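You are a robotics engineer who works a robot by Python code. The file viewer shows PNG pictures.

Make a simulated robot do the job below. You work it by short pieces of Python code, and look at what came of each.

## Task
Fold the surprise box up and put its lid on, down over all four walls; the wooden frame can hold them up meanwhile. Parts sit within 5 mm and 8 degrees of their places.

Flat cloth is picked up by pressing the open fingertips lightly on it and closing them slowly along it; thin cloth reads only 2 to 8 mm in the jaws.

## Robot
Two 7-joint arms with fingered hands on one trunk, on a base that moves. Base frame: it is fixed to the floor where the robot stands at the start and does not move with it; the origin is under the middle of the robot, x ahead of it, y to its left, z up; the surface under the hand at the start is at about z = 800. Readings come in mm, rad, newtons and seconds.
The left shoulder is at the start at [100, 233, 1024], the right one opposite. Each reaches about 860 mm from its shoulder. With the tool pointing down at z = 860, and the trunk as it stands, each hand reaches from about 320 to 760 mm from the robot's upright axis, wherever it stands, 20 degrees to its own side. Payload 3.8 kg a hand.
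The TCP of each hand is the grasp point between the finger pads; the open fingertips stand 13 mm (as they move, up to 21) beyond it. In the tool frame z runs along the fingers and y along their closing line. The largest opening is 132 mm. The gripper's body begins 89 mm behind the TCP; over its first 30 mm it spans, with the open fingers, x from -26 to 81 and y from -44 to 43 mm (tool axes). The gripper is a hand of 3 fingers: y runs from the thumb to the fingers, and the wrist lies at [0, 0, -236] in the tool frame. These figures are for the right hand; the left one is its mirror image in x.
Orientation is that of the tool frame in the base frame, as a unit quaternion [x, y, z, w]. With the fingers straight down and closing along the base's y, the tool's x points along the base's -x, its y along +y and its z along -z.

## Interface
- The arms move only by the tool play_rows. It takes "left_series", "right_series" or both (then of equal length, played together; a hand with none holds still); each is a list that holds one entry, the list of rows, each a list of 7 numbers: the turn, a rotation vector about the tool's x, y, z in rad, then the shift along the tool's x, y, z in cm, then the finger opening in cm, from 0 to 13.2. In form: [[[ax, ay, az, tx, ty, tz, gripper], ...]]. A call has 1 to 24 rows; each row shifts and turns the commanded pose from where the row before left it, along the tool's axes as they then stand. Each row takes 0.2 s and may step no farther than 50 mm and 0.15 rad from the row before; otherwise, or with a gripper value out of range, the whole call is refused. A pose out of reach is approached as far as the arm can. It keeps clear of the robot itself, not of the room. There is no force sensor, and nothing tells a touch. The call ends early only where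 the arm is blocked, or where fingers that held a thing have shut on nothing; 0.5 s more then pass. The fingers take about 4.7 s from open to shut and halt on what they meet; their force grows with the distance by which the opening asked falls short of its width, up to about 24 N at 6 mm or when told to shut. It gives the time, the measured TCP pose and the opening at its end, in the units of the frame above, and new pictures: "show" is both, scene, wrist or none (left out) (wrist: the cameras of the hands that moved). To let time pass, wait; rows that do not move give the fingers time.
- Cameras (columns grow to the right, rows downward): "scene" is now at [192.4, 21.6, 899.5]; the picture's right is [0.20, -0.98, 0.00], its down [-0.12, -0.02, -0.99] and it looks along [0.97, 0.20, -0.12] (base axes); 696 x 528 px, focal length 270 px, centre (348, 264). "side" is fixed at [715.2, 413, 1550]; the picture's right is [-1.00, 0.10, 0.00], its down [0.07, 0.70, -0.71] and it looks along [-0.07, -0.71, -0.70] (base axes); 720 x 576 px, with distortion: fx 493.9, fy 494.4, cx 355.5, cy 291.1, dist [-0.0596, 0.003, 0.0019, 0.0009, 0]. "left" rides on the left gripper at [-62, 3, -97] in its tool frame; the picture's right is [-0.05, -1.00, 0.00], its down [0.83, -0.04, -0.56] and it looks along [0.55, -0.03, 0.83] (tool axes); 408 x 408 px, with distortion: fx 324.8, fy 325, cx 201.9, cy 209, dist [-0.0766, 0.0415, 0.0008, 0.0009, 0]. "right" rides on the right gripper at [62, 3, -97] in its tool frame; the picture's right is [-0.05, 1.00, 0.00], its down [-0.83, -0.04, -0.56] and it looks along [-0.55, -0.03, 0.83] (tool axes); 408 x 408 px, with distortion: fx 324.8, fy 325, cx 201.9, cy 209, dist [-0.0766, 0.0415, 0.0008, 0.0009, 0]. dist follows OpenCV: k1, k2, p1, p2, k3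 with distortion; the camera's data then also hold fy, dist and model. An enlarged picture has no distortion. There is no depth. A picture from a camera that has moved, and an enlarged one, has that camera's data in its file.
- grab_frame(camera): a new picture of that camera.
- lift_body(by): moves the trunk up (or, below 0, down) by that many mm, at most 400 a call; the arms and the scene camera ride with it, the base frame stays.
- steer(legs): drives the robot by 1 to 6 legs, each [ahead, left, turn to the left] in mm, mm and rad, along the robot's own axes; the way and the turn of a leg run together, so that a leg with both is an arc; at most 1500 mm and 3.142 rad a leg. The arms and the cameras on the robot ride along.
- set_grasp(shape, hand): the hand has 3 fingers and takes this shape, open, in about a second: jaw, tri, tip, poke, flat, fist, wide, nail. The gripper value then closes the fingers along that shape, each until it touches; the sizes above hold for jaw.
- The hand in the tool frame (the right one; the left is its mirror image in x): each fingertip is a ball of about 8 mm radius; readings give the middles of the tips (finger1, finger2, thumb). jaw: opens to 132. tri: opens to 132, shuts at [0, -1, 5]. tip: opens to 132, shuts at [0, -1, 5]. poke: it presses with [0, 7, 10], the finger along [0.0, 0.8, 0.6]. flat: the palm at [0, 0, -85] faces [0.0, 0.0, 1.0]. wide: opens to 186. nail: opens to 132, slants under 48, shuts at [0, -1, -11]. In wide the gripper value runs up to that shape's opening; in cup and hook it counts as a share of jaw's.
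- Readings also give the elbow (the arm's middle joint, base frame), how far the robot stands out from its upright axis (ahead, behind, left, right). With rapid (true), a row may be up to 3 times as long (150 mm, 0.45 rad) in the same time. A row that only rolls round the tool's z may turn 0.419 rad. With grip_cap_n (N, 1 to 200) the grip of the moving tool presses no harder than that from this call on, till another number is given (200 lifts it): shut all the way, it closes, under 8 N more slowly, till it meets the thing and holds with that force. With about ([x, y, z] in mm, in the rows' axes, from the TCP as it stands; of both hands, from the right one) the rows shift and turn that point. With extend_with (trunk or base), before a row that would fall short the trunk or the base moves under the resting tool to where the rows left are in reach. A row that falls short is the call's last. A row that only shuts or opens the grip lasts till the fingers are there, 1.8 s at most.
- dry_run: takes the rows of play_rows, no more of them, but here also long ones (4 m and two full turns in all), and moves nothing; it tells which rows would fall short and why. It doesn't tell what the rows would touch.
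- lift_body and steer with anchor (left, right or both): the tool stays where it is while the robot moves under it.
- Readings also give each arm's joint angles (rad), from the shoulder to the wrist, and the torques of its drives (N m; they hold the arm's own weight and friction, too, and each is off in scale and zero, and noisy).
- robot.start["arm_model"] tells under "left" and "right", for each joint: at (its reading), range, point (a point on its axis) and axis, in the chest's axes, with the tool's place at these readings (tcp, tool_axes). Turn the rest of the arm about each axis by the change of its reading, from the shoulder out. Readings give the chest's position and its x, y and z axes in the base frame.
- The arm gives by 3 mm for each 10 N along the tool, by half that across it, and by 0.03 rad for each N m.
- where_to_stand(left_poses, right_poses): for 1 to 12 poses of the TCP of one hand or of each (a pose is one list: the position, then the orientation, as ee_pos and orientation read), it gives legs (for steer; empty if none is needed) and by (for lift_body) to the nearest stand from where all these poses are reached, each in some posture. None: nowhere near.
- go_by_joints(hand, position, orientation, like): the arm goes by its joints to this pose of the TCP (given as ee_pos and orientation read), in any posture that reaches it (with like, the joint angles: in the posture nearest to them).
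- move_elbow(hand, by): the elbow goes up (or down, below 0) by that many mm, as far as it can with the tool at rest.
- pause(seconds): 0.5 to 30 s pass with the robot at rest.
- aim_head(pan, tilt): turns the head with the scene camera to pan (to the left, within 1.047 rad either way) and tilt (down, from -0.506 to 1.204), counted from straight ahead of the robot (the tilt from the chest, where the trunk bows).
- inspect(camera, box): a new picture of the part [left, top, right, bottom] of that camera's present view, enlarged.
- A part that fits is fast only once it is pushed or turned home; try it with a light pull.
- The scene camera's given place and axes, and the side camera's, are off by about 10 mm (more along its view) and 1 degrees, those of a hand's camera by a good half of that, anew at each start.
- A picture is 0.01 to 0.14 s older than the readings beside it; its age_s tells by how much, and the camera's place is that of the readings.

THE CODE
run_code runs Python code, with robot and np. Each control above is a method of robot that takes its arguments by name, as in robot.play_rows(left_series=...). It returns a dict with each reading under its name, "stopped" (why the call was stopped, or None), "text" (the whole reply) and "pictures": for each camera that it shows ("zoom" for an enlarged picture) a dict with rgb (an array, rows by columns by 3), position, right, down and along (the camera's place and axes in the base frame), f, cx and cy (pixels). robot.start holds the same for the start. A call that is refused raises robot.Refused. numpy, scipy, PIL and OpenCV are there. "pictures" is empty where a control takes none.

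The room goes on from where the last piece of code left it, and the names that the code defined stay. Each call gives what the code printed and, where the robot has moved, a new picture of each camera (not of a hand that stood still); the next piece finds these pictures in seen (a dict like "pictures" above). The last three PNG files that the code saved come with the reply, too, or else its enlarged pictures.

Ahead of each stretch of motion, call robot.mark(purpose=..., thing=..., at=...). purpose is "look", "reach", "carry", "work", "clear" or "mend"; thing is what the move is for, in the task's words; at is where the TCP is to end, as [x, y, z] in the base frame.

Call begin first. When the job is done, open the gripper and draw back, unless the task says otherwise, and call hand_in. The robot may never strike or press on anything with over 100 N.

Request:
begin()

```text
The code runs in /workdir/runs/start0.
time_s: 0.0
left_ee_pos: [438.6, 160.6, 1044.6]
left_orientation: [-0.001, 1.0, 0.0, -0.001]
left_grip_width: 132.1
left_shape: jaw
left_fingertips: [[-12.1, 74.3, 5.5], [12.7, 74.1, 4.6], [-0.4, -75.4, 3.9]]
left_joint angles: [2.342, 1.192, -0.988, 1.808, -1.079, 2.011, -0.26]
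left_joint torques: [11.64, 1.6, 6.04, -1.96, -0.08, -0.14, 0.1]
left_elbow: [342.5, 410.6, 1138.9]
right_ee_pos: [409.5, -160.7, 1046.1]
right_orientation: [0.0, 1.0, 0.0, 0.0]
right_grip_width: 132.2
right_shape: jaw
right_fingertips: [[11.4, 73.6, 4.7], [-12.0, 73.8, 5.3], [-0.2, -74.3, 4.1]]
right_joint angles: [2.347, 1.215, -0.946, 1.894, 2.128, -2.011, -0.171]
right_joint torques: [12.12, 2.4, 5.25, -2.21, 0.08, 0.11, -0.11]
right_elbow: [338.9, -414.1, 1139.5]
trunk travel left (down, up): [-313.0, 168.0]
robot x, y, heading: [1.3, 1.8, -0.003]
stands out: [525.0, 286.0, 481.0, 486.0]
chest position: [52.7, -0.1, 1014.1]
chest axes: [[0.8508, 0.0, -0.5255], [0.0, 1.0, 0.0], [0.5255, 0.0, 0.8508]]
head pan, tilt: [0.202, 0.119]
at 0 s; pictures: scene, right, left, side
```

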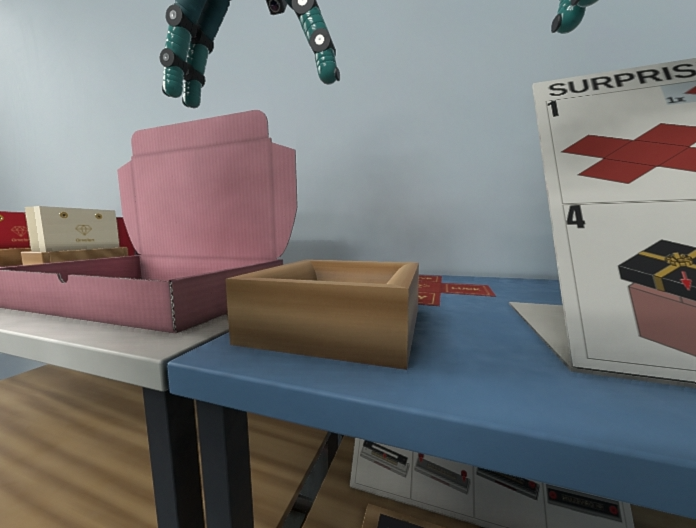

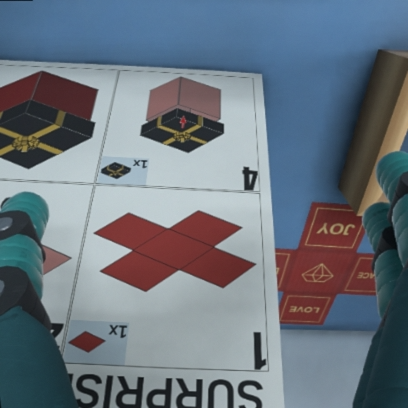

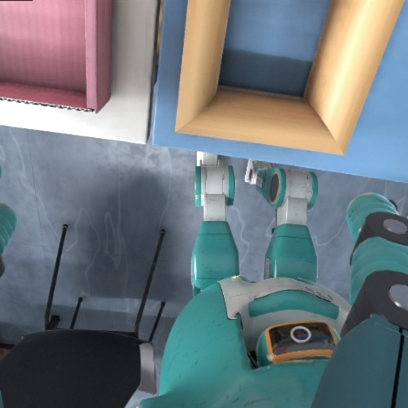

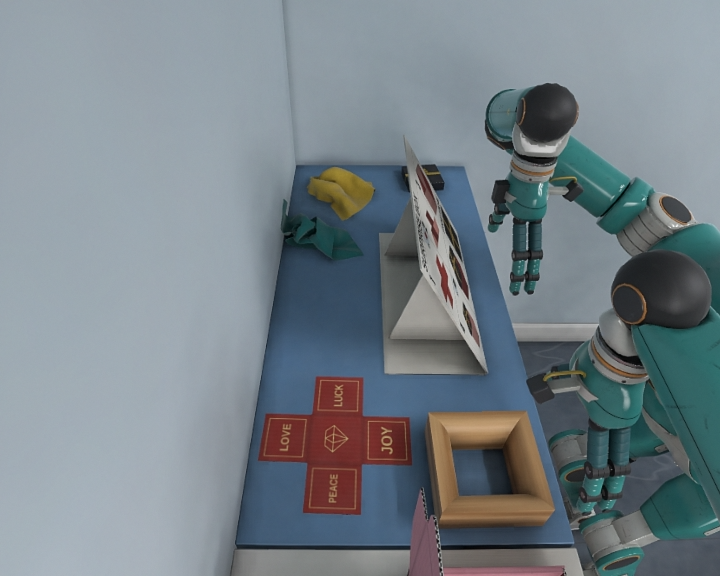

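```python
import json
print({k:v for k,v in robot.start.items() if k not in('pictures','text')})
from PIL import Image
def sv(p,n): Image.fromarray(p['rgb']).save(n)
r=robot.inspect(camera='side',box=[240,350,580,560]); sv(r['pictures']['zoom'],'a.png'); print({k:v for k,v in r['pictures']['zoom'].items() if k!='rgb'}); Z1=r['pictures']['zoom']
r=robot.inspect(camera='side',box=[380,140,480,220]); sv(r['pictures']['zoom'],'b.png'); Z2=r['pictures']['zoom']
r=robot.inspect(camera='right',box=[0,40,300,408]); sv(r['pictures']['zoom'],'c.png')
for c,p in robot.start['pictures'].items(): print(c,{k:v for k,v in p.items() if k!='rgb'})
```

```text
{'stopped': None, 'time_s': 0.0, 'left_ee_pos': [438.6, 160.6, 1044.6], 'left_orientation': [-0.001, 1.0, 0.0, -0.001], 'left_grip_width': 132.1, 'left_shape': 'jaw', 'left_fingertips': [[-12.1, 74.3, 5.5], [12.7, 74.1, 4.6], [-0.4, -75.4, 3.9]], 'left_joint angles': [2.342, 1.192, -0.988, 1.808, -1.079, 2.011, -0.26], 'left_joint torques': [11.64, 1.6, 6.04, -1.96, -0.08, -0.14, 0.1], 'left_elbow': [342.5, 410.6, 1138.9], 'right_ee_pos': [409.5, -160.7, 1046.1], 'right_orientation': [0.0, 1.0, 0.0, 0.0], 'right_grip_width': 132.2, 'right_shape': 'jaw', 'right_fingertips': [[11.4, 73.6, 4.7], [-12.0, 73.8, 5.3], [-0.2, -74.3, 4.1]], 'right_joint angles': [2.347, 1.215, -0.946, 1.894, 2.128, -2.011, -0.171], 'right_joint torques': [12.12, 2.4, 5.25, -2.21, 0.08, 0.11, -0.11], 'right_elbow': [338.9, -414.1, 1139.5], 'trunk travel left (down, up)': [-313.0, 168.0], 'robot x, y, heading': [1.3, 1.8, -0.003], 'stands out': [525.0, 286.0, 481.0, 486.0], 'chest position': [52.7, -0.1, 1014.1], 'chest axes': [[0.8508, 0.0, -0.5255], [0.0, 1.0, 0.0], [0.5255, 0.0, 0.8508]], 'head pan, tilt': [0.202, 0.119], 'arm_model': {'left': {'at': [2.34276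, 1.19223, -0.98873, 1.80781, -1.07931, 2.00992, -0.25988], 'range': [[-1.15192, 2.96706], [-0.40143, 2.56563], [-2.56563, 2.56563], [0.03491, 2.51327], [-2.86234, 2.86234], [-2.00713, 2.00713], [-3.00197, 3.00197]], 'point': [[20.0, 173.9, 0.0], [34.6, 232.7, 33.1], [78.1, 292.1, 95.8], [182.1, 408.5, 261.5], [193.2, 337.7, 330.8], [188.0, 160.7, 428.7], [216.9, 160.7, 381.9]], 'axis': [[0.0, -0.9553, -0.2955], [-0.6975, -0.2118, 0.6846], [-0.4498, -0.6143, -0.6483], [0.8893, -0.241, -0.3886], [0.0254, 0.8746, -0.4842], [0.8223, 0.2572, 0.5077], [-0.5254, 0.0002, 0.8509]], 'slides': [False, False, False, False, False, False, False], 'tcp': [312.2, 160.6, 227.6], 'tool_axes': [[-0.8509, -0.0003, -0.5254], [-0.0001, 1.0, -0.0003], [0.5254, -0.0002, -0.8509]]}, 'right': {'at': [2.34677, 1.2144, -0.94544, 1.89421, 2.12738, -2.0101, -0.17052], 'range': [[-1.15192, 2.96706], [-0.40143, 2.56563], [-2.56563, 2.56563], [0.03491, 2.51327], [-2.86234, 2.86234], [-2.00713, 2.00713], [-3.00197, 3.00197]], 'point': [[20.0, -173.9, 0.0], [34.6, -232.7, 33.1], [76.7, -293.6, 95.3], [176.4, -414.4, 260.5], [180.3, -340.3, 327.1], [161.5, -159.8, 416.8], [190.4, -159.8, 370.0]], 'axis': [[0.0, -0.9553, 0.2955], [0.7004, -0.2109, -0.6819], [0.4356, -0.6305, 0.6424], [-0.8989, -0.2663, 0.3481], [-0.0926, 0.8917, 0.4431], [0.8385, -0.1702, 0.5176], [0.5253, 0.0005, -0.8509]], 'slides': [False, False, False, False, False, False, False], 'tcp': [285.7, -159.7, 215.7], 'tool_axes': [[-0.8509, 0.0005, -0.5253], [0.0001, 1.0, 0.0007], [0.5253, 0.0005, -0.8509]]}}}
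{'position': array([ 715.2,  413. , 1550. ]), 'right': array([-0.9951,  0.0987,  0.    ]), 'down': array([ 0.0695,  0.7   , -0.7107]), 'along': array([-0.0702, -0.7072, -0.7035]), 'f': 1019.7, 'cx': 243.5, 'cy': -56.3, 'age_s': 0.093}
scene {'position': array([192.4,  21.6, 899.5]), 'right': array([ 0.2013, -0.9795,  0.    ]), 'down': array([-0.1164, -0.0239, -0.9929]), 'along': array([ 0.9726,  0.1999, -0.1188]), 'f': 269.9, 'cx': 348.0, 'cy': 264.0, 'age_s': 0.037}
right {'position': array([ 346.5, -155.9, 1144.5]), 'right': array([5.200e-02, 9.986e-01, 4.000e-04]), 'down': array([ 0.8311, -0.0435,  0.5544]), 'along': array([ 0.5536, -0.0285, -0.8323]), 'f': 324.8, 'cx': 201.9, 'cy': 209.0, 'fy': 325.0, 'dist': array([-0.0766,  0.0415,  0.0008,  0.0009,  0.    ]), 'model': 'radial', 'age_s': 0.013}
left {'position': array([ 500.4,  164.2, 1140.2]), 'right': array([ 5.140e-02, -9.986e-01,  4.000e-04]), 'down': array([-0.8302, -0.0425,  0.5558]), 'along': array([-0.555 , -0.0289, -0.8314]), 'f': 324.8, 'cx': 201.9, 'cy': 209.0, 'fy': 325.0, 'dist': array([-0.0766,  0.0415,  0.0008,  0.0009,  0.    ]), 'model': 'radial', 'age_s': 0.027}
side {'position': array([ 715.2,  413. , 1550. ]), 'right': array([-0.9951,  0.0987,  0.    ]), 'down': array([ 0.0695,  0.7   , -0.7107]), 'along': array([-0.0702, -0.7072, -0.7035]), 'f': 493.9, 'cx': 355.5, 'cy': 291.1, 'fy': 494.4, 'dist': array([-0.0596,  0.003 ,  0.0019,  0.0009,  0.    ]), 'model': 'radial', 'age_s': 0.093}
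at 0 s; pictures: a.png, b.png, c.png
```

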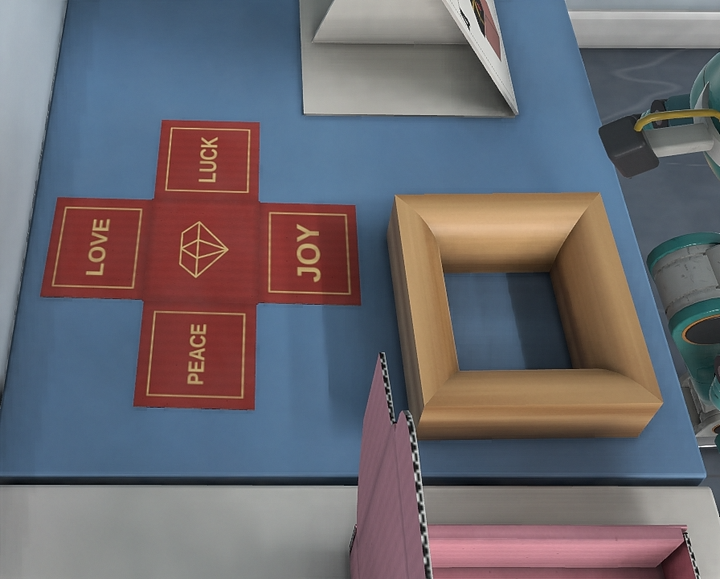

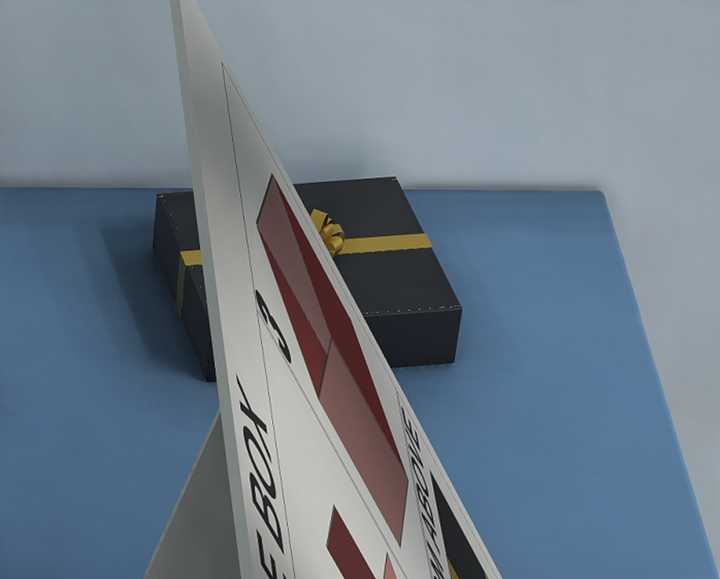

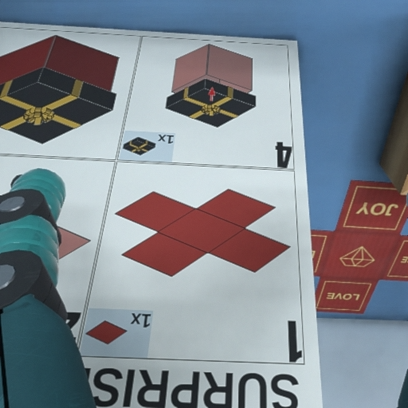

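```python
S0=robot.start['pictures']
r=robot.inspect(camera='scene',box=[210,220,520,400]); sv(r['pictures']['zoom'],'a.png'); Z3=r['pictures']['zoom']
robot.mark(purpose='look',thing='instruction card and lid',at=[409.5,-160.7,1046.1])
r=robot.aim_head(pan=-0.72,tilt=0.12)
print(r['text']); S1=r['pictures']['scene']
```

```text
time_s: 1.5
left_ee_pos: [438.6, 160.6, 1044.6]
left_orientation: [-0.001, 1.0, 0.0, -0.001]
left_grip_width: 132.1
left_shape: jaw
left_fingertips: [[-12.1, 74.3, 5.5], [12.7, 74.1, 4.6], [-0.4, -75.4, 3.9]]
left_joint angles: [2.342, 1.192, -0.988, 1.808, -1.079, 2.011, -0.26]
left_joint torques: [11.44, 1.78, 5.93, -1.84, -0.11, -0.16, 0.09]
left_elbow: [342.5, 410.6, 1138.9]
right_ee_pos: [409.5, -160.7, 1046.1]
right_orientation: [0.0, 1.0, 0.0, 0.0]
right_grip_width: 132.2
right_shape: jaw
right_fingertips: [[11.4, 73.6, 4.7], [-12.0, 73.8, 5.3], [-0.2, -74.3, 4.1]]
right_joint angles: [2.347, 1.215, -0.946, 1.894, 2.128, -2.011, -0.171]
right_joint torques: [12.23, 1.55, 5.78, -1.63, 0.04, 0.05, -0.1]
right_elbow: [338.9, -414.1, 1139.5]
trunk travel left (down, up): [-313.0, 168.0]
robot x, y, heading: [1.3, 1.8, -0.003]
stands out: [525.0, 286.0, 481.0, 486.0]
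chest position: [52.7, -0.1, 1014.1]
chest axes: [[0.8508, 0.0, -0.5255], [0.0, 1.0, 0.0], [0.5255, 0.0, 0.8508]]
head pan, tilt: [-0.599, 0.119]
cut short: leg 1
at 2 s; pictures: scene, side, a.png
```

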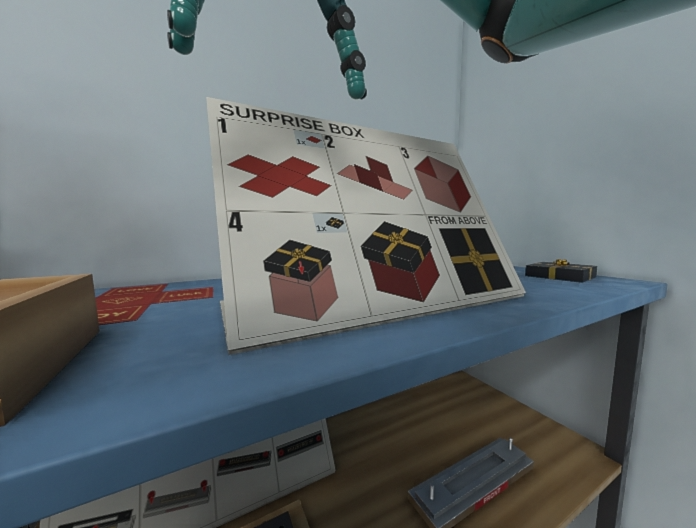

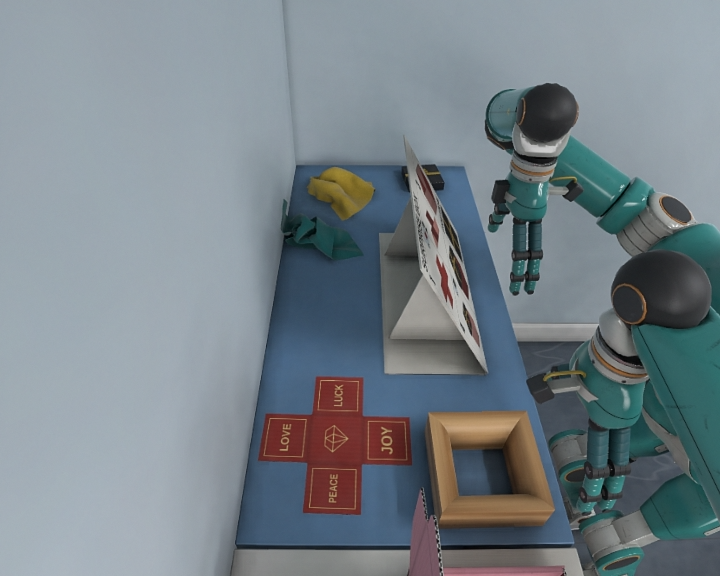

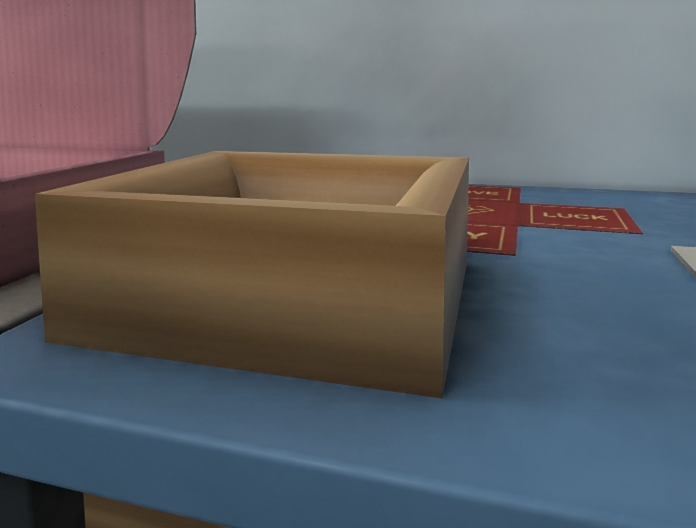

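```python
r=robot.inspect(camera='scene',box=[195,90,540,360]); sv(r['pictures']['zoom'],'a.png'); Z4=r['pictures']['zoom']
r=robot.inspect(camera='scene',box=[505,230,625,310]); sv(r['pictures']['zoom'],'b.png'); Z5=r['pictures']['zoom']
r=robot.inspect(camera='scene',box=[80,260,230,350]); sv(r['pictures']['zoom'],'c.png'); Z6=r['pictures']['zoom']
```

```text
at 2 s; pictures: a.png, b.png, c.png
```

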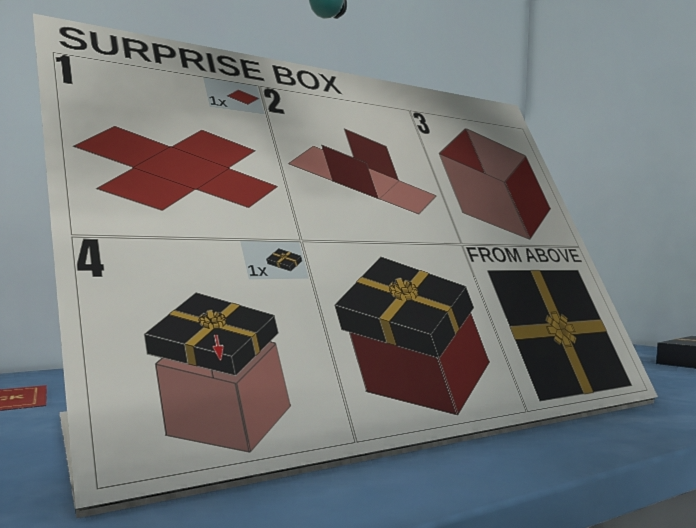

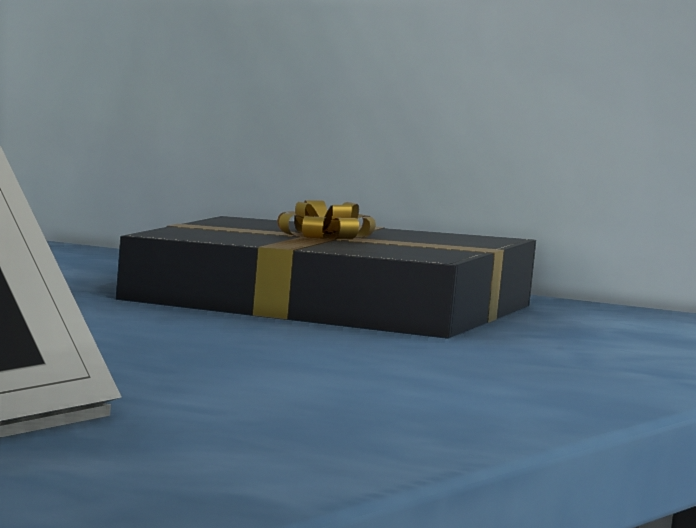

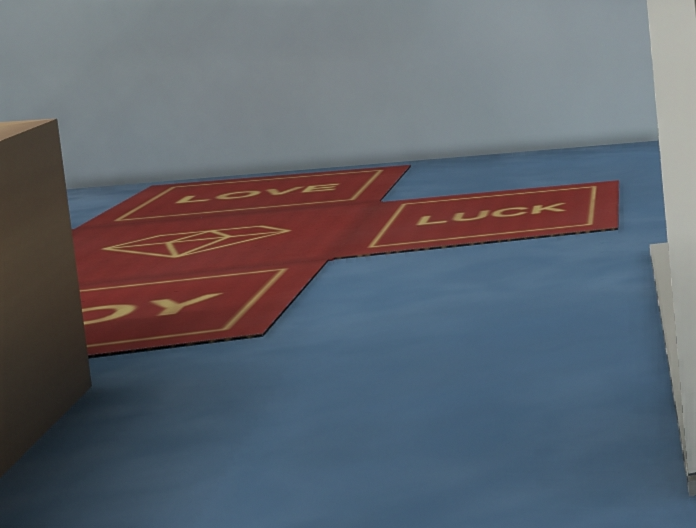

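```python
import cv2
from scipy.spatial.transform import Rotation as Rot
np.set_printoptions(precision=2,suppress=True,linewidth=150)
def ray(p,u,v):
    if 'dist' in p and p['dist'] is not None:
        K=np.array([[p['f'],0,p['cx']],[0,p.get('fy',p['f']),p['cy']],[0,0,1]])
        x,y=cv2.undistortPoints(np.array([[[u,v]]],float),K,np.array(p['dist'],float))[0,0]
    else: x,y=(u-p['cx'])/p['f'],(v-p['cy'])/p['f']
    d=np.array(p['right'])*x+np.array(p['down'])*y+np.array(p['along'])
    return np.array(p['position'],float),d/np.linalg.norm(d)
def onz(p,u,v,z=800):
    o,d=ray(p,u,v); return o+d*(z-o[2])/d[2]
def tri(*obs):
    A=np.zeros((3,3));b=np.zeros(3);L=[]
    for p,u,v in obs:
        o,d=ray(p,u,v);M=np.eye(3)-np.outer(d,d);A+=M;b+=M@o;L.append((o,M))
    X=np.linalg.solve(A,b);return X,[round(float(np.linalg.norm(M@(X-o))),1) for o,M in L]
def proj(p,X):
    d=np.array(X,float)-p['position'];z=d@p['along'];x=d@p['right']/z;y=d@p['down']/z
    if 'dist' in p and p['dist'] is not None:
        k1,k2,p1,p2,k3=p['dist'];r2=x*x+y*y;s=1+k1*r2+k2*r2*r2
        x,y=x*s+2*p1*x*y+p2*(r2+2*x*x),y*s+p1*(r2+2*y*y)+2*p2*x*y
    return np.array([p['cx']+p['f']*x,p['cy']+p.get('fy',p['f'])*y]).T
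cr=[(163,120),(260,123),(259,203),(356,205),(361,305),(257,303),(255,409),(134,406),(143,300),(40,297),(57,197),(154,199)]
C=np.array([onz(Z1,*c,801) for c in cr]);print(C);print(np.linalg.norm(C-np.roll(C,-1,0),axis=1))
print('tri cross')
print(tri((Z1,163,120),(Z6,619,181)),tri((Z1,260,123),(Z6,618,228)),tri((Z1,356,205),(Z6,264,334),(S0['right'],312,202)),tri((Z1,57,197),(Z6,410,166)))
print('frame top')
print(tri((Z1,394,194),(Z3,469,157)),tri((Z1,599,192),(Z3,446,214),(S0['left'],343,154)),tri((Z1,663,403),(Z3,35,194),(S0['left'],175,131)),tri((Z1,424,405),(Z3,217,151)))
print('frame bottom',tri((Z1,639,436),(Z3,45,342)))
print('inner bottom',[onz(Z1,*c) for c in [(444,272),(551,271)]],[onz(S0['left'],*c) for c in [(218,86),(304,97)]])
print('lid',tri((Z2,462,307),(Z5,457,265)),tri((Z2,396,177),(Z5,536,239)),tri((Z2,455,362),(Z5,449,337)),tri((Z2,158,194),(Z5,221,216)))
print('card top',tri((S0['side'],418,268),(S1,207,97)),tri((S0['side'],404,135),(S1,455,142)))
print('pink',tri((S0['side'],423,489),(S0['scene'],262,111)),tri((S0['side'],436,516),(S0['scene'],297,150)))
r=robot.inspect(camera='scene',box=[310,30,400,105]); sv(r['pictures']['zoom'],'a.png')
r=robot.inspect(camera='scene',box=[145,0,225,62]); sv(r['pictures']['zoom'],'b.png')
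r=robot.inspect(camera='side',box=[295,450,395,530]); sv(r['pictures']['zoom'],'c.png'); Z7=r['pictures']['zoom']
```

```text
[[ 733.67 -125.35  801.  ]
 [ 648.22 -113.64  801.  ]
 [ 657.89  -34.    801.  ]
 [ 578.04  -24.19  801.  ]
 [ 589.57   61.91  801.  ]
 [ 668.96   52.41  801.  ]
 [ 678.98  131.22  801.  ]
 [ 764.98  120.59  801.  ]
 [ 756.24   41.32  801.  ]
 [ 835.44   31.01  801.  ]
 [ 825.05  -56.27  801.  ]
 [ 744.55  -46.38  801.  ]]
[86.24 80.23 80.45 86.87 79.96 79.44 86.66 79.75 79.87 87.89 81.1  79.72]
tri cross
(array([ 733.85, -131.58,  794.68]), [1.4, 1.4]) (array([ 647.62, -119.48,  794.56]), [1.1, 1.1]) (array([576.3 , -27.23, 794.79]), [0.8, 0.7, 1.4]) (array([826.26, -61.99, 793.88]), [1.1, 1.1])
frame top
(array([557.66,   1.99, 858.91]), [0.9, 0.9]) (array([390.42,  18.95, 858.12]), [9.0, 1.9, 9.8]) (array([404.41, 178.5 , 858.57]), [8.2, 1.5, 9.2]) (array([570.12, 161.54, 858.38]), [0.3, 0.3])
frame bottom (array([408.59, 176.24, 794.52]), [2.6, 2.6])
inner bottom [array([519.33,  41.  , 800.  ]), array([435.06,  48.51, 800.  ])] [array([423.95, 143.82, 800.  ]), array([418.16,  53.92, 800.  ])]
lid (array([ 351.62, -726.61,  820.  ]), [7.9, 7.9]) (array([ 355.45, -823.53,  820.83]), [9.1, 9.1]) (array([ 351.52, -726.21,  795.64]), [7.9, 7.9]) (array([ 454.17, -820.11,  820.75]), [8.4, 8.4])
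card top (array([ 569.75, -116.2 , 1064.22]), [1.4, 1.4]) (array([ 513.99, -534.26, 1065.15]), [7.8, 7.8])
pink (array([ 629.77,  241.65, 1101.07]), [14.8, 14.8]) (array([ 616.17,  208.71, 1025.94]), [16.4, 16.4])
at 2 s; pictures: a.png, b.png, c.png
```

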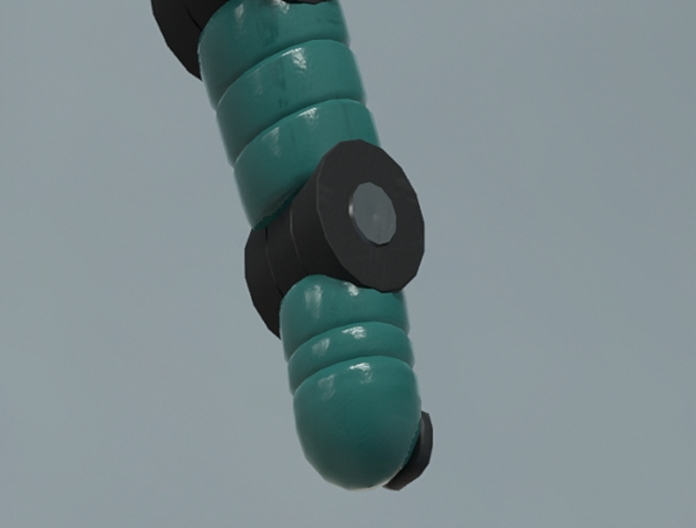

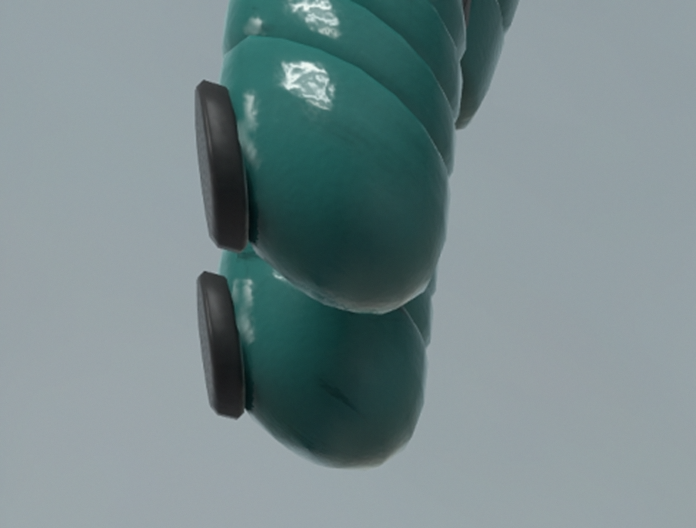

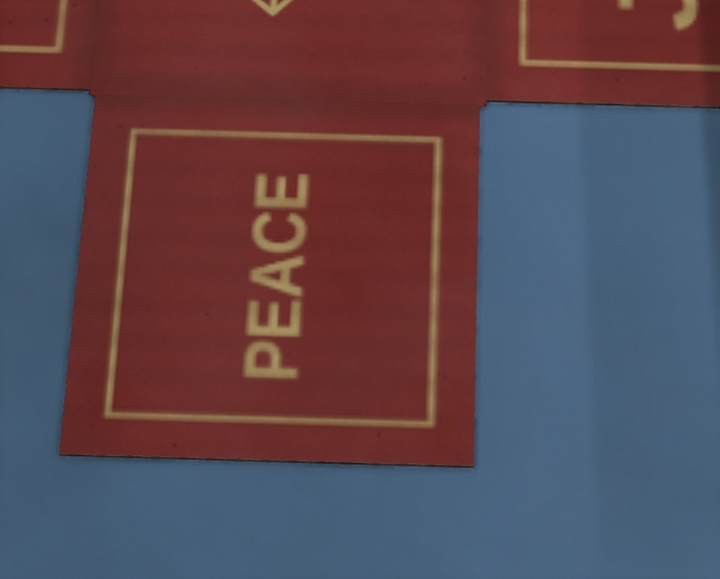

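```python
def zoom(cam,box,n=None):
    r=robot.inspect(camera=cam,box=[int(round(b)) for b in box]); p=r['pictures']['zoom']
    if n: sv(p,n)
    return p
def virt(p,X,mm,N=500,up=(0,0,1)):
    a=np.array(X,float)-p['position'];D=np.linalg.norm(a);a/=D
    rt=np.cross(a,up);rt/=np.linalg.norm(rt);dn=np.cross(a,rt);f=N*D/mm
    u,v=np.meshgrid(np.arange(N),np.arange(N))
    P=p['position']+(a+rt*((u.ravel()-N/2)/f)[:,None]+dn*((v.ravel()-N/2)/f)[:,None])*D
    q=proj(p,P).reshape(N,N,2).astype(np.float32)
    return dict(rgb=cv2.remap(p['rgb'],q[...,0],q[...,1],cv2.INTER_CUBIC),position=p['position'],right=rt,down=dn,along=a,f=f,cx=N/2,cy=N/2)
def gam(im,g=0.6): return (255*(im/255.)**g).astype(np.uint8)
Pf=zoom('scene',[145,0,225,62]);Pt=zoom('scene',[310,30,400,105])
Vf=virt(Pf,tri((Pf,345,205),(Pf,345,206))[0]*0+ray(Pf,335,280)[0]+ray(Pf,335,280)[1]*280,50)
Vt=virt(Pt,ray(Pt,358,425)[0]+ray(Pt,358,425)[1]*365,50)
Image.fromarray(gam(np.hstack([Vf['rgb'],Vt['rgb']]))).save('a.png');print(Vf['along'],Vt['along'])
Z8=zoom('side',[480,200,600,300]);Z9=zoom('side',[540,440,660,540])
Image.fromarray(gam(np.hstack([Z8['rgb'],Z9['rgb']]))).save('b.png');print(Z8['rgb'].shape)
Z10=zoom('side',[200,470,330,574]);Z11=zoom('right',[260,190,408,340])
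h=min(Z10['rgb'].shape[0],1000)
im2=np.zeros((h,Z11['rgb'].shape[1],3),np.uint8);im2[:Z11['rgb'].shape[0]]=Z11['rgb']
Image.fromarray(np.hstack([Z10['rgb'],im2])).save('c.png');print(Z10['rgb'].shape,Z11['rgb'].shape)
```

```text
[ 0.86 -0.08  0.5 ] [ 0.73 -0.53  0.44]
(579, 720, 3)
(579, 720, 3) (408, 408, 3)
at 2 s; pictures: a.png, b.png, c.png
```

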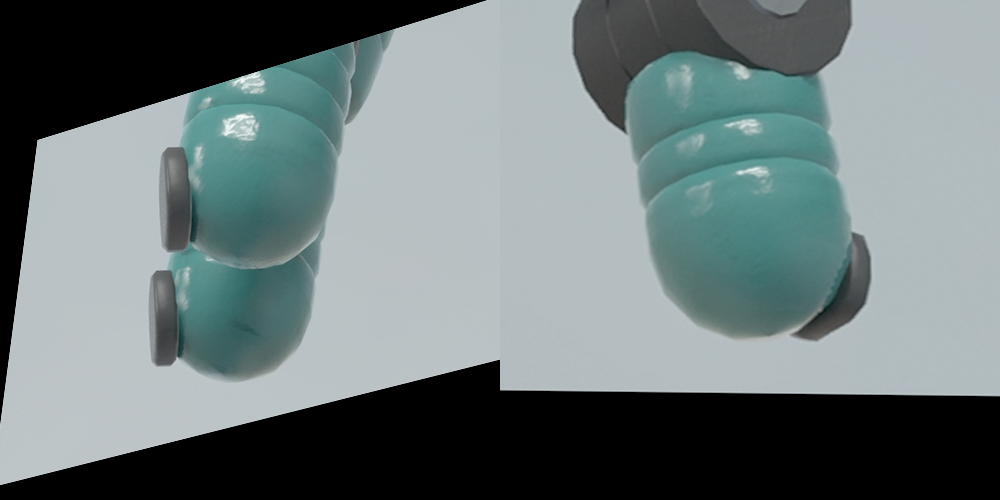

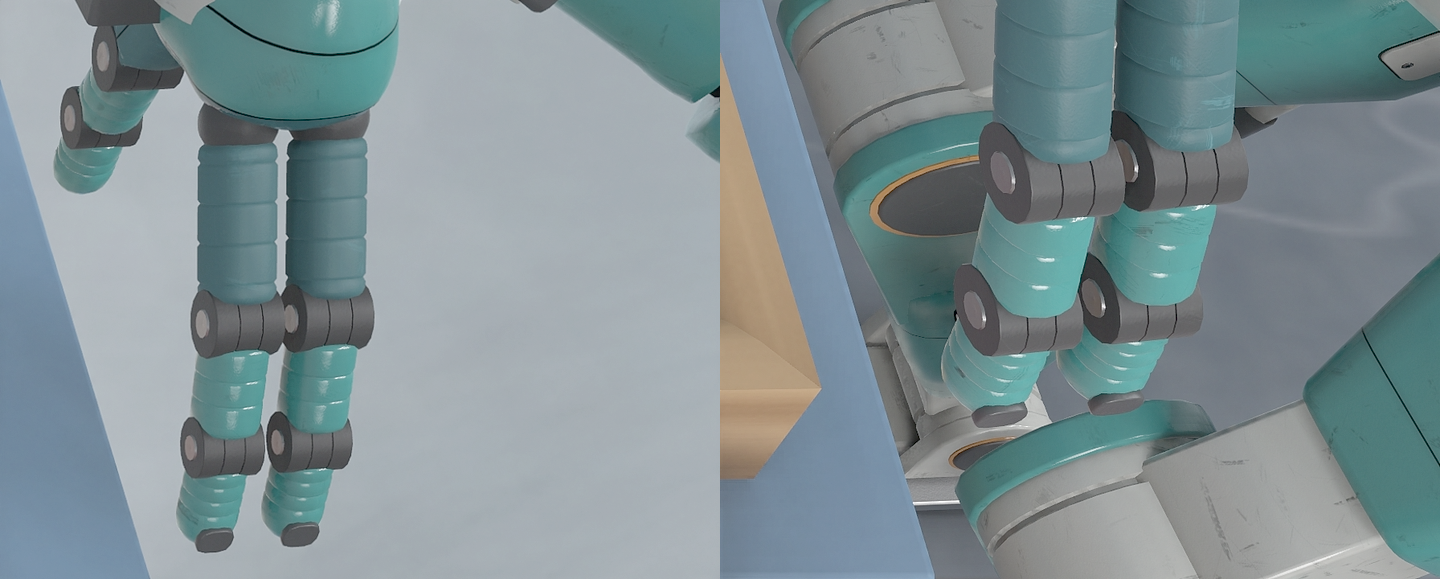

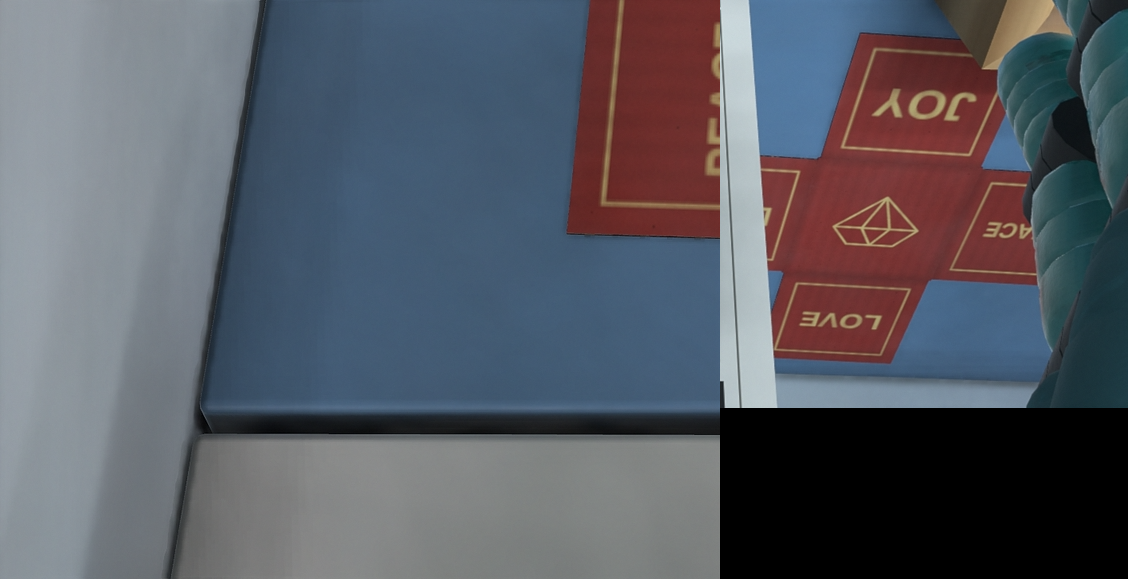

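```python
from scipy.optimize import least_squares
def corr(p,d):
    B=np.array([p['right'],p['down'],p['along']]).T
    U,_,Vt_=np.linalg.svd(B);B=U@Vt_
    B2=B@Rot.from_rotvec(d[3:]).as_matrix()
    q=dict(p);q['position']=np.array(p['position'])+B@d[:3];q['right'],q['down'],q['along']=B2.T
    return q
CAMS=['scene','side','right','left']
PRI={'scene':[7,7,12,.012,.012,.012],'side':[7,7,12,.012,.012,.012],'right':[4,4,6,.007,.007,.007],'left':[4,4,6,.007,.007,.007]}
def tips(r,h):
    R=Rot.from_quat(r[h+'_orientation']).as_matrix()
    return np.array(r[h+'_ee_pos'])+np.array(r[h+'_fingertips'])@R.T
KN={}
for h in('left','right'):
    for i,t in enumerate(tips(robot.start,h)): KN[h[0]+str(i)]=t
OB=[('scene',Vf,'r0',260,191,8),('scene',Vf,'r1',241,309,8),('scene',Vt,'r2',248,237,8),
('side',Z8,'r1',207,516,5),('side',Z8,'r0',293,510,5),('side',Z8,'r2',78,169,4),('side',Z9,'l0',267,375,6),('side',Z9,'l1',381,364,6),
('scene',S0['scene'],'l2',329,74,1.5)]
for i,c in enumerate(cr): OB.append(('side',Z1,'c%d'%i,*c,1.2))
OB+=[('scene',Z6,'c0',619,181,1.5),('scene',Z6,'c1',618,228,1.5),('scene',Z6,'c3',264,333,1.5),('scene',Z6,'c10',410,166,1.5),('scene',Z6,'c2',328,259,2),
('scene',Z3,'c1',642,233,1.5),('scene',Z3,'c3',517,254,1.5),('scene',Z3,'c0',624,209,1.5),
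('right',Z11,'c3',861-720,33,1.2),('right',Z11,'c2',820-720,158,1.5),('right',Z11,'c9',891-720,363,1.2),('right',Z11,'c8',929-720,280,1.5),('right',Z11,'c5',983-720,167,1.5),('right',Z11,'c11',783-720,271,1.5),
('side',Z1,'f0',394,194,1.5),('scene',Z3,'f0',469,157,1.5),('scene',Z6,'f0',57,118,2),
('side',Z1,'f1',599,192,1.5),('scene',Z3,'f1',446,214,1.5),('left',S0['left'],'f1',343,154,1),
('side',Z1,'f2',663,403,1.5),('scene',Z3,'f2',35,194,1.5),('left',S0['left'],'f2',175,131,1),
('side',Z1,'f3',424,405,2),('scene',Z3,'f3',217,151,2),('right',Z11,'f0',981-720,69,1.5),
('side',Z1,'b2',639,436,1.5),('scene',Z3,'b2',45,342,1.5),('scene',Z3,'b1',443,397,1.5),('right',S0['right'],'b1',379,50,1.2),('scene',Z6,'b0',91,385,2)]
def plane_of(n): return {'c':('T',1.0),'b':('T',0),'f':('F',0)}.get(n[0])
DEL={c:np.zeros(6) for c in CAMS}
def BA(verbose=True):
    global DEL,PT,TZ,FZ
    names=sorted({o[2] for o in OB if o[2] not in KN})
    x0=[np.zeros(24),[798,858]]
    for n in names:
        oo=[(o[1],o[3],o[4]) for o in OB if o[2]==n]
        pl=plane_of(n)
        x0.append(onz(*oo[0],798 if pl[0]=='T' else 858) if pl else tri(*oo)[0])
    x0=np.concatenate(x0)
    def res(x):
        P=dict(KN);P.update({n:x[26+3*i:29+3*i] for i,n in enumerate(names)})
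        out=[]
        for c,p,n,u,v,s in OB:
            k=CAMS.index(c);out+=list((proj(corr(p,x[6*k:6*k+6]),P[n])-[u,v])/s)
        for k,c in enumerate(CAMS): out+=list(x[6*k:6*k+6]/PRI[c])
        for n in names:
            pl=plane_of(n)
            if pl: out.append((P[n][2]-x[24 if pl[0]=='T' else 25]-pl[1])/0.2)
        return np.array(out)
    s=least_squares(res,x0,x_scale='jac');x=s.x
    sd=np.sqrt(np.diag(np.linalg.inv(s.jac.T@s.jac)))
    DEL={c:x[6*k:6*k+6] for k,c in enumerate(CAMS)};TZ,FZ=x[24:26]
    PT={n:x[26+3*i:29+3*i] for i,n in enumerate(names)}
    if verbose:
        print('cost',s.cost,'TZ,FZ',TZ,FZ,sd[24:26])
        for c in CAMS: print(c,DEL[c][:3],np.degrees(DEL[c][3:]))
        for i,n in enumerate(names): print(n,PT[n],sd[26+3*i:29+3*i])
        for i,o in enumerate(OB):
            if np.abs(s.fun[2*i:2*i+2]).max()>2: print('resid',o[0],o[2],s.fun[2*i:2*i+2])
BA()
def cc(c,p): return corr(p,DEL[c])
sS=cc('side',S0['side'])
print('lid',[tri((cc('side',Z2),*a),(cc('scene',Z5),*b)) for a,b in [((462,307),(457,265)),((396,177),(536,239)),((455,362),(449,337)),((158,194),(221,216))]])
print('card top',tri((sS,418,268),(cc('scene',S1),207,97)),tri((sS,404,135),(cc('scene',S1),455,142)),'foot',[onz(sS,*c,TZ) for c in[(487,373),(384,373),(379,233)]],onz(cc('scene',S1),525,297,TZ))
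print('pink',tri((sS,423,489),(cc('scene',S0['scene']),297,150)))
print('table',[onz(sS,*c,TZ) for c in[(236,544),(297,166),(465,166),(574,545)]],[onz(cc('side',Z10),*c,TZ) for c in[(203,408),(700,412),(700,436),(197,436),(268,2),(260,2)]])
print('inner bottom',[onz(cc('side',Z1),*c,TZ) for c in [(444,272),(551,271)]],[onz(cc('left',S0['left']),*c,TZ) for c in [(218,86),(304,97)]])
```

```text
cost 33.93553221692326 TZ,FZ 799.5661819493689 861.5613303966844 [0.63 0.53]
scene [ 6.74 -3.47  1.55] [-0.18 -0.48  0.51]
side [ 7.81 -3.05 -2.31] [ 0.25 -0.09  0.06]
right [ -4.73  -2.43 -10.19] [-0.32 -0.2  -0.18]
left [ 8.48 -4.37 -6.24] [0.26 0.5  0.03]
b0 [551.01  -0.82 799.57] [2.74 0.85 0.66]
b1 [391.58  12.81 799.55] [1.47 0.62 0.65]
b2 [404.32 171.43 799.63] [1.45 1.07 0.65]
c0 [ 727.21 -133.62  800.57] [2.17 1.42 0.65]
c1 [ 640.88 -121.84  800.54] [1.9  1.11 0.65]
c10 [819.37 -63.71 800.55] [2.51 1.58 0.66]
c11 [738.19 -53.36 800.57] [2.13 1.4  0.66]
c2 [650.55 -41.21 800.54] [1.82 1.01 0.65]
c3 [570.63 -30.97 800.59] [1.58 0.75 0.63]
c4 [581.94  56.04 800.57] [1.78 1.18 0.66]
c5 [661.45  46.96 800.57] [1.92 1.04 0.66]
c6 [672.01 125.99 800.57] [2.03 1.13 0.66]
c7 [758.65 115.25 800.57] [2.36 1.27 0.66]
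c8 [750.06  34.85 800.56] [2.23 1.25 0.66]
c9 [829.58  24.69 800.55] [2.56 1.45 0.66]
f0 [550.62  -1.06 861.57] [1.52 0.69 0.53]
f1 [391.59  12.85 861.57] [1.39 0.62 0.54]
f2 [404.93 172.15 861.54] [1.3  0.97 0.55]
f3 [563.44 156.72 861.56] [1.83 1.14 0.56]
resid scene r0 [ 1.3  -2.19]
resid scene r2 [0.38 4.14]
resid scene l2 [-1.85 -2.15]
lid [(array([ 349.23, -730.18,  822.36]), [1.1, 1.1]), (array([ 353.47, -828.32,  822.55]), [1.4, 1.4]), (array([ 349.19, -729.3 ,  798.21]), [1.0, 1.0]), (array([ 452.09, -823.73,  822.92]), [0.9, 0.9])]
card top (array([ 562.12, -121.32, 1066.48]), [0.7, 0.7]) (array([ 509.85, -539.16, 1067.47]), [2.8, 2.8]) foot [array([ 409.7 , -109.74,  799.57]), array([ 601.63, -129.5 ,  799.57]), array([ 554.91, -550.6 ,  799.57])] [ 358.92 -516.54  799.57]
pink (array([ 613.81,  189.05, 1029.24]), [3.5, 3.5])
table [array([857.33, 151.22, 799.57]), array([ 753.67, -895.71,  799.57]), array([ 257.99, -846.49,  799.57]), array([368.79, 203.53, 799.57])] [array([858.06, 151.29, 799.57]), array([724.73, 165.55, 799.57]), array([725.07, 171.54, 799.57]), array([859.12, 158.22, 799.57]), array([847.45,  37.82, 799.57]), array([849.84,  37.58, 799.57])]
inner bottom [array([511.18,  34.95, 799.57]), array([426.33,  42.56, 799.57])] [array([432.57, 132.66, 799.57]), array([426.97,  41.72, 799.57])]
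at 2 s; pictures: none, as the robot has not moved
```

```python
from scipy.spatial.transform import Slerp
LAST=[robot.start]
def rd():
    r=robot.grab_frame(camera='side');LAST[0]=r;return r
def pose(h,r=None):
    r=r or LAST[0];return np.array(r[h+'_ee_pos'],float),Rot.from_quat(r[h+'_orientation'])
CMD={h:(*pose(h),132.) for h in('left','right')}
def ori(yaw,tilt=0,roll=0):
    # yaw (deg): heading of tool y ; tilt>0: tool y raised (fingers point toward +tool y); roll about heading
    a=np.radians(yaw);y=np.array([np.cos(a),np.sin(a),0]);z=np.array([0,0,-1.]);x=np.cross(y,z)
    return Rot.from_matrix(np.array([x,y,z]).T)*Rot.from_rotvec([0,np.radians(roll),0])*Rot.from_rotvec([-np.radians(tilt),0,0])
def interp(start,wps,step=25,rstep=0.12):
    out=[];p0,R0,g0=start
    for w in wps:
        p1=np.array(w[0],float);R1=w[1] if w[1] is not None else R0;g1=w[2] if w[2] is not None else g0
        n=max(1,int(np.ceil(np.linalg.norm(p1-p0)/step)),int(np.ceil((R0.inv()*R1).magnitude()/rstep)))
        if len(w)>3: n=w[3]
        rv=(R0.inv()*R1).as_rotvec()
        for i in range(1,n+1):
            s=i/n;out.append((p0+(p1-p0)*s,R0*Rot.from_rotvec(rv*s),g0+(g1-g0)*s))
        p0,R0,g0=p1,R1,g1
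    return out
def torows(start,seq):
    rows=[];p0,R0,_=start
    for p,R,g in seq:
        rows.append([*map(float,(R0.inv()*R).as_rotvec()),*map(float,R0.inv().apply(p-p0)/10),float(np.clip(g/10,0,13.2))]);p0,R0=p,R
    return rows
def rep(r,hs=('right',)):
    LAST[0]=r
    print('t',r['time_s'],'stopped',r['stopped'])
    for h in hs:
        p,R=pose(h,r);print(h,'pos',p,'cmd',CMD[h][0],'rot err deg',np.degrees((CMD[h][1].inv()*R).as_rotvec()),'grip',r[h+'_grip_width'],'\n tips',r[h+'_fingertips'],'elbow',r[h+'_elbow'],'\n q',r[h+'_joint angles'],'tau',r[h+'_joint torques'])
    ex=[l for l in r['text'].split('\n') if not l.startswith(('left_','right_','time_s','trunk','robot x','stands','chest','head'))]
    if ex: print(ex)
def play(seqs,show=None,**kw):
    a={h+'_series':[torows(CMD[h],s)] for h,s in seqs.items()}
    if show: a['show']=show
    r=robot.play_rows(**a,**kw)
    for h,s in seqs.items(): CMD[h]=s[-1]
    rep(r,tuple(seqs));return r
def go(h,wps,show=None,step=25,rstep=0.12,**kw): return play({h:interp(CMD[h],wps,step,rstep)},show,**kw)
def dry(h,wps):
    seq=[(np.array(w[0],float),w[1],w[2]) for w in wps]
    r=robot.dry_run(**{h+'_series':[torows(CMD[h],seq)]})
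    print([l for l in r['text'].split('\n') if not l.startswith(('left_','right_','time_s','trunk','robot x','stands','chest','head'))])
dry('right',[((470,-50,975),ori(85),40),((585,-20,890),ori(-6,10),40),((595,-20,805),ori(-6,10),40),((620,-20,805),ori(-6,10),40),((650,0,850),ori(-6,35),40),((620,20,990),ori(-6,35),40),((400,90,915),ori(-5,40),40)])
```

```text
['every row is in reach', 'right fingertips at the last pose, as now bent (base frame): [[461.0, 98.0, 960.0], [458.0, 74.0, 960.0], [345.0, 96.0, 865.0]]']
at 2 s; pictures: scene, side
```

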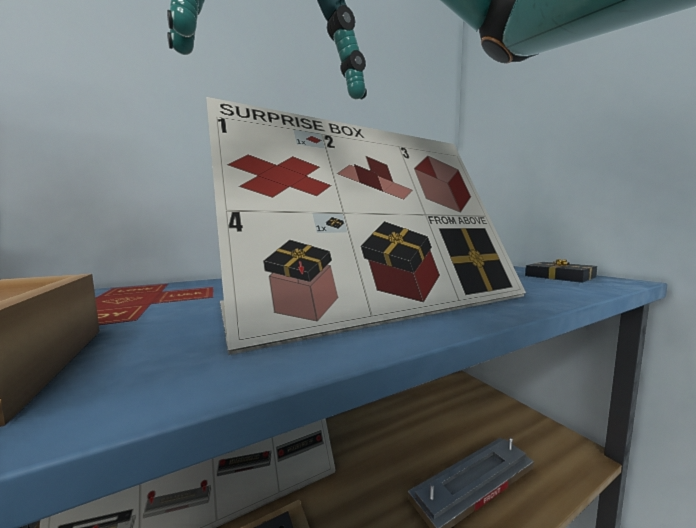

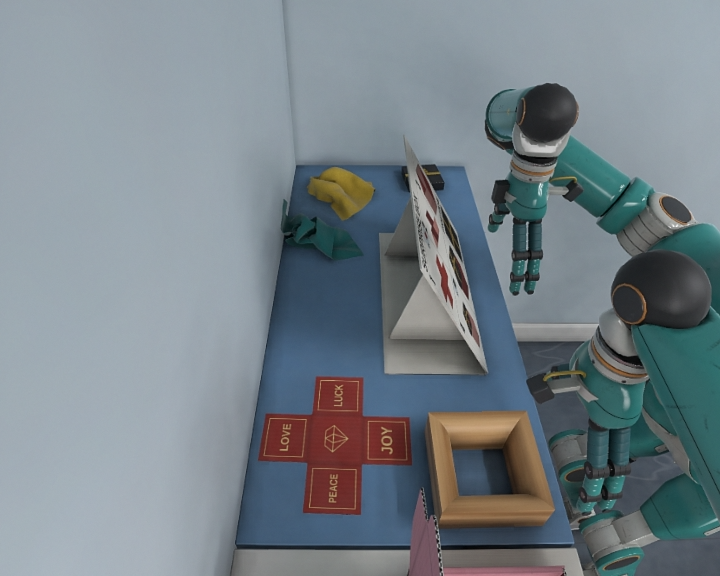

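```python
robot.mark(purpose='reach',thing='surprise box (near wall of the flat blank)',at=[595,-20,805])
r=robot.set_grasp(shape='nail',hand='right');rep(r)
r=go('right',[((480,-40,960),ori(88),36,18)],show='both');RA=r
A_s=r['pictures']['scene'];A_r=r['pictures']['right']
T=tips(r,'right');print(T)
def zat(cam,p,X,w,h=None,n=None):
    u,v=proj(cc(cam,p),X);H,W=p['rgb'].shape[:2];h=h or w*H/W
    u=np.clip(u,w/2,W-w/2);v=np.clip(v,h/2,H-h/2)
    return zoom(cam,[u-w/2,v-h/2,u+w/2,v+h/2],n)
ZA=zat('scene',A_s,pose('right')[0]+[0,0,20],150)
VA=virt(cc('scene',ZA),pose('right')[0]+[0,0,20],100,1000);Image.fromarray(gam(VA['rgb'])).save('a.png')
ZAr=zat('right',A_r,(T[0]+T[2])/2,240,n='b.png')
```

```text
t 2.4 stopped None
right pos [ 409.5 -160.7 1046.1] cmd [ 409.5 -160.7 1046.1] rot err deg [0. 0. 0.] grip 132.2 
 tips [[11.4, 73.6, 4.7], [-12.0, 73.8, 5.3], [-0.2, -74.3, 4.1]] elbow [338.9, -414.1, 1139.5] 
 q [2.347, 1.215, -0.946, 1.894, 2.128, -2.011, -0.171] tau [12.15, 1.45, 5.41, -2.09, 0.07, 0.14, -0.08]
t 6.5 stopped None
right pos [479.4 -37.9 962.6] cmd [480. -40. 960.] rot err deg [-0.11  0.    0.06] grip 37.7 
 tips [[11.8, 26.3, -10.7], [-12.2, 25.5, -11.2], [0.0, -28.7, -11.7]] elbow [389.5, -316.9, 1133.3] 
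 q [2.37, 0.883, -1.246, 1.667, 1.923, -1.754, -0.175] tau [14.96, 3.85, 6.58, -1.33, 0.08, 0.21, -0.05]
["right joints allow a turn about the tool's z of: [3.491, -2.793]"]
[[468.55 -11.21 973.35]
 [492.51 -12.88 973.85]
 [478.37 -66.6  974.24]]
at 6 s; pictures: scene, right, side, a.png, b.png
```

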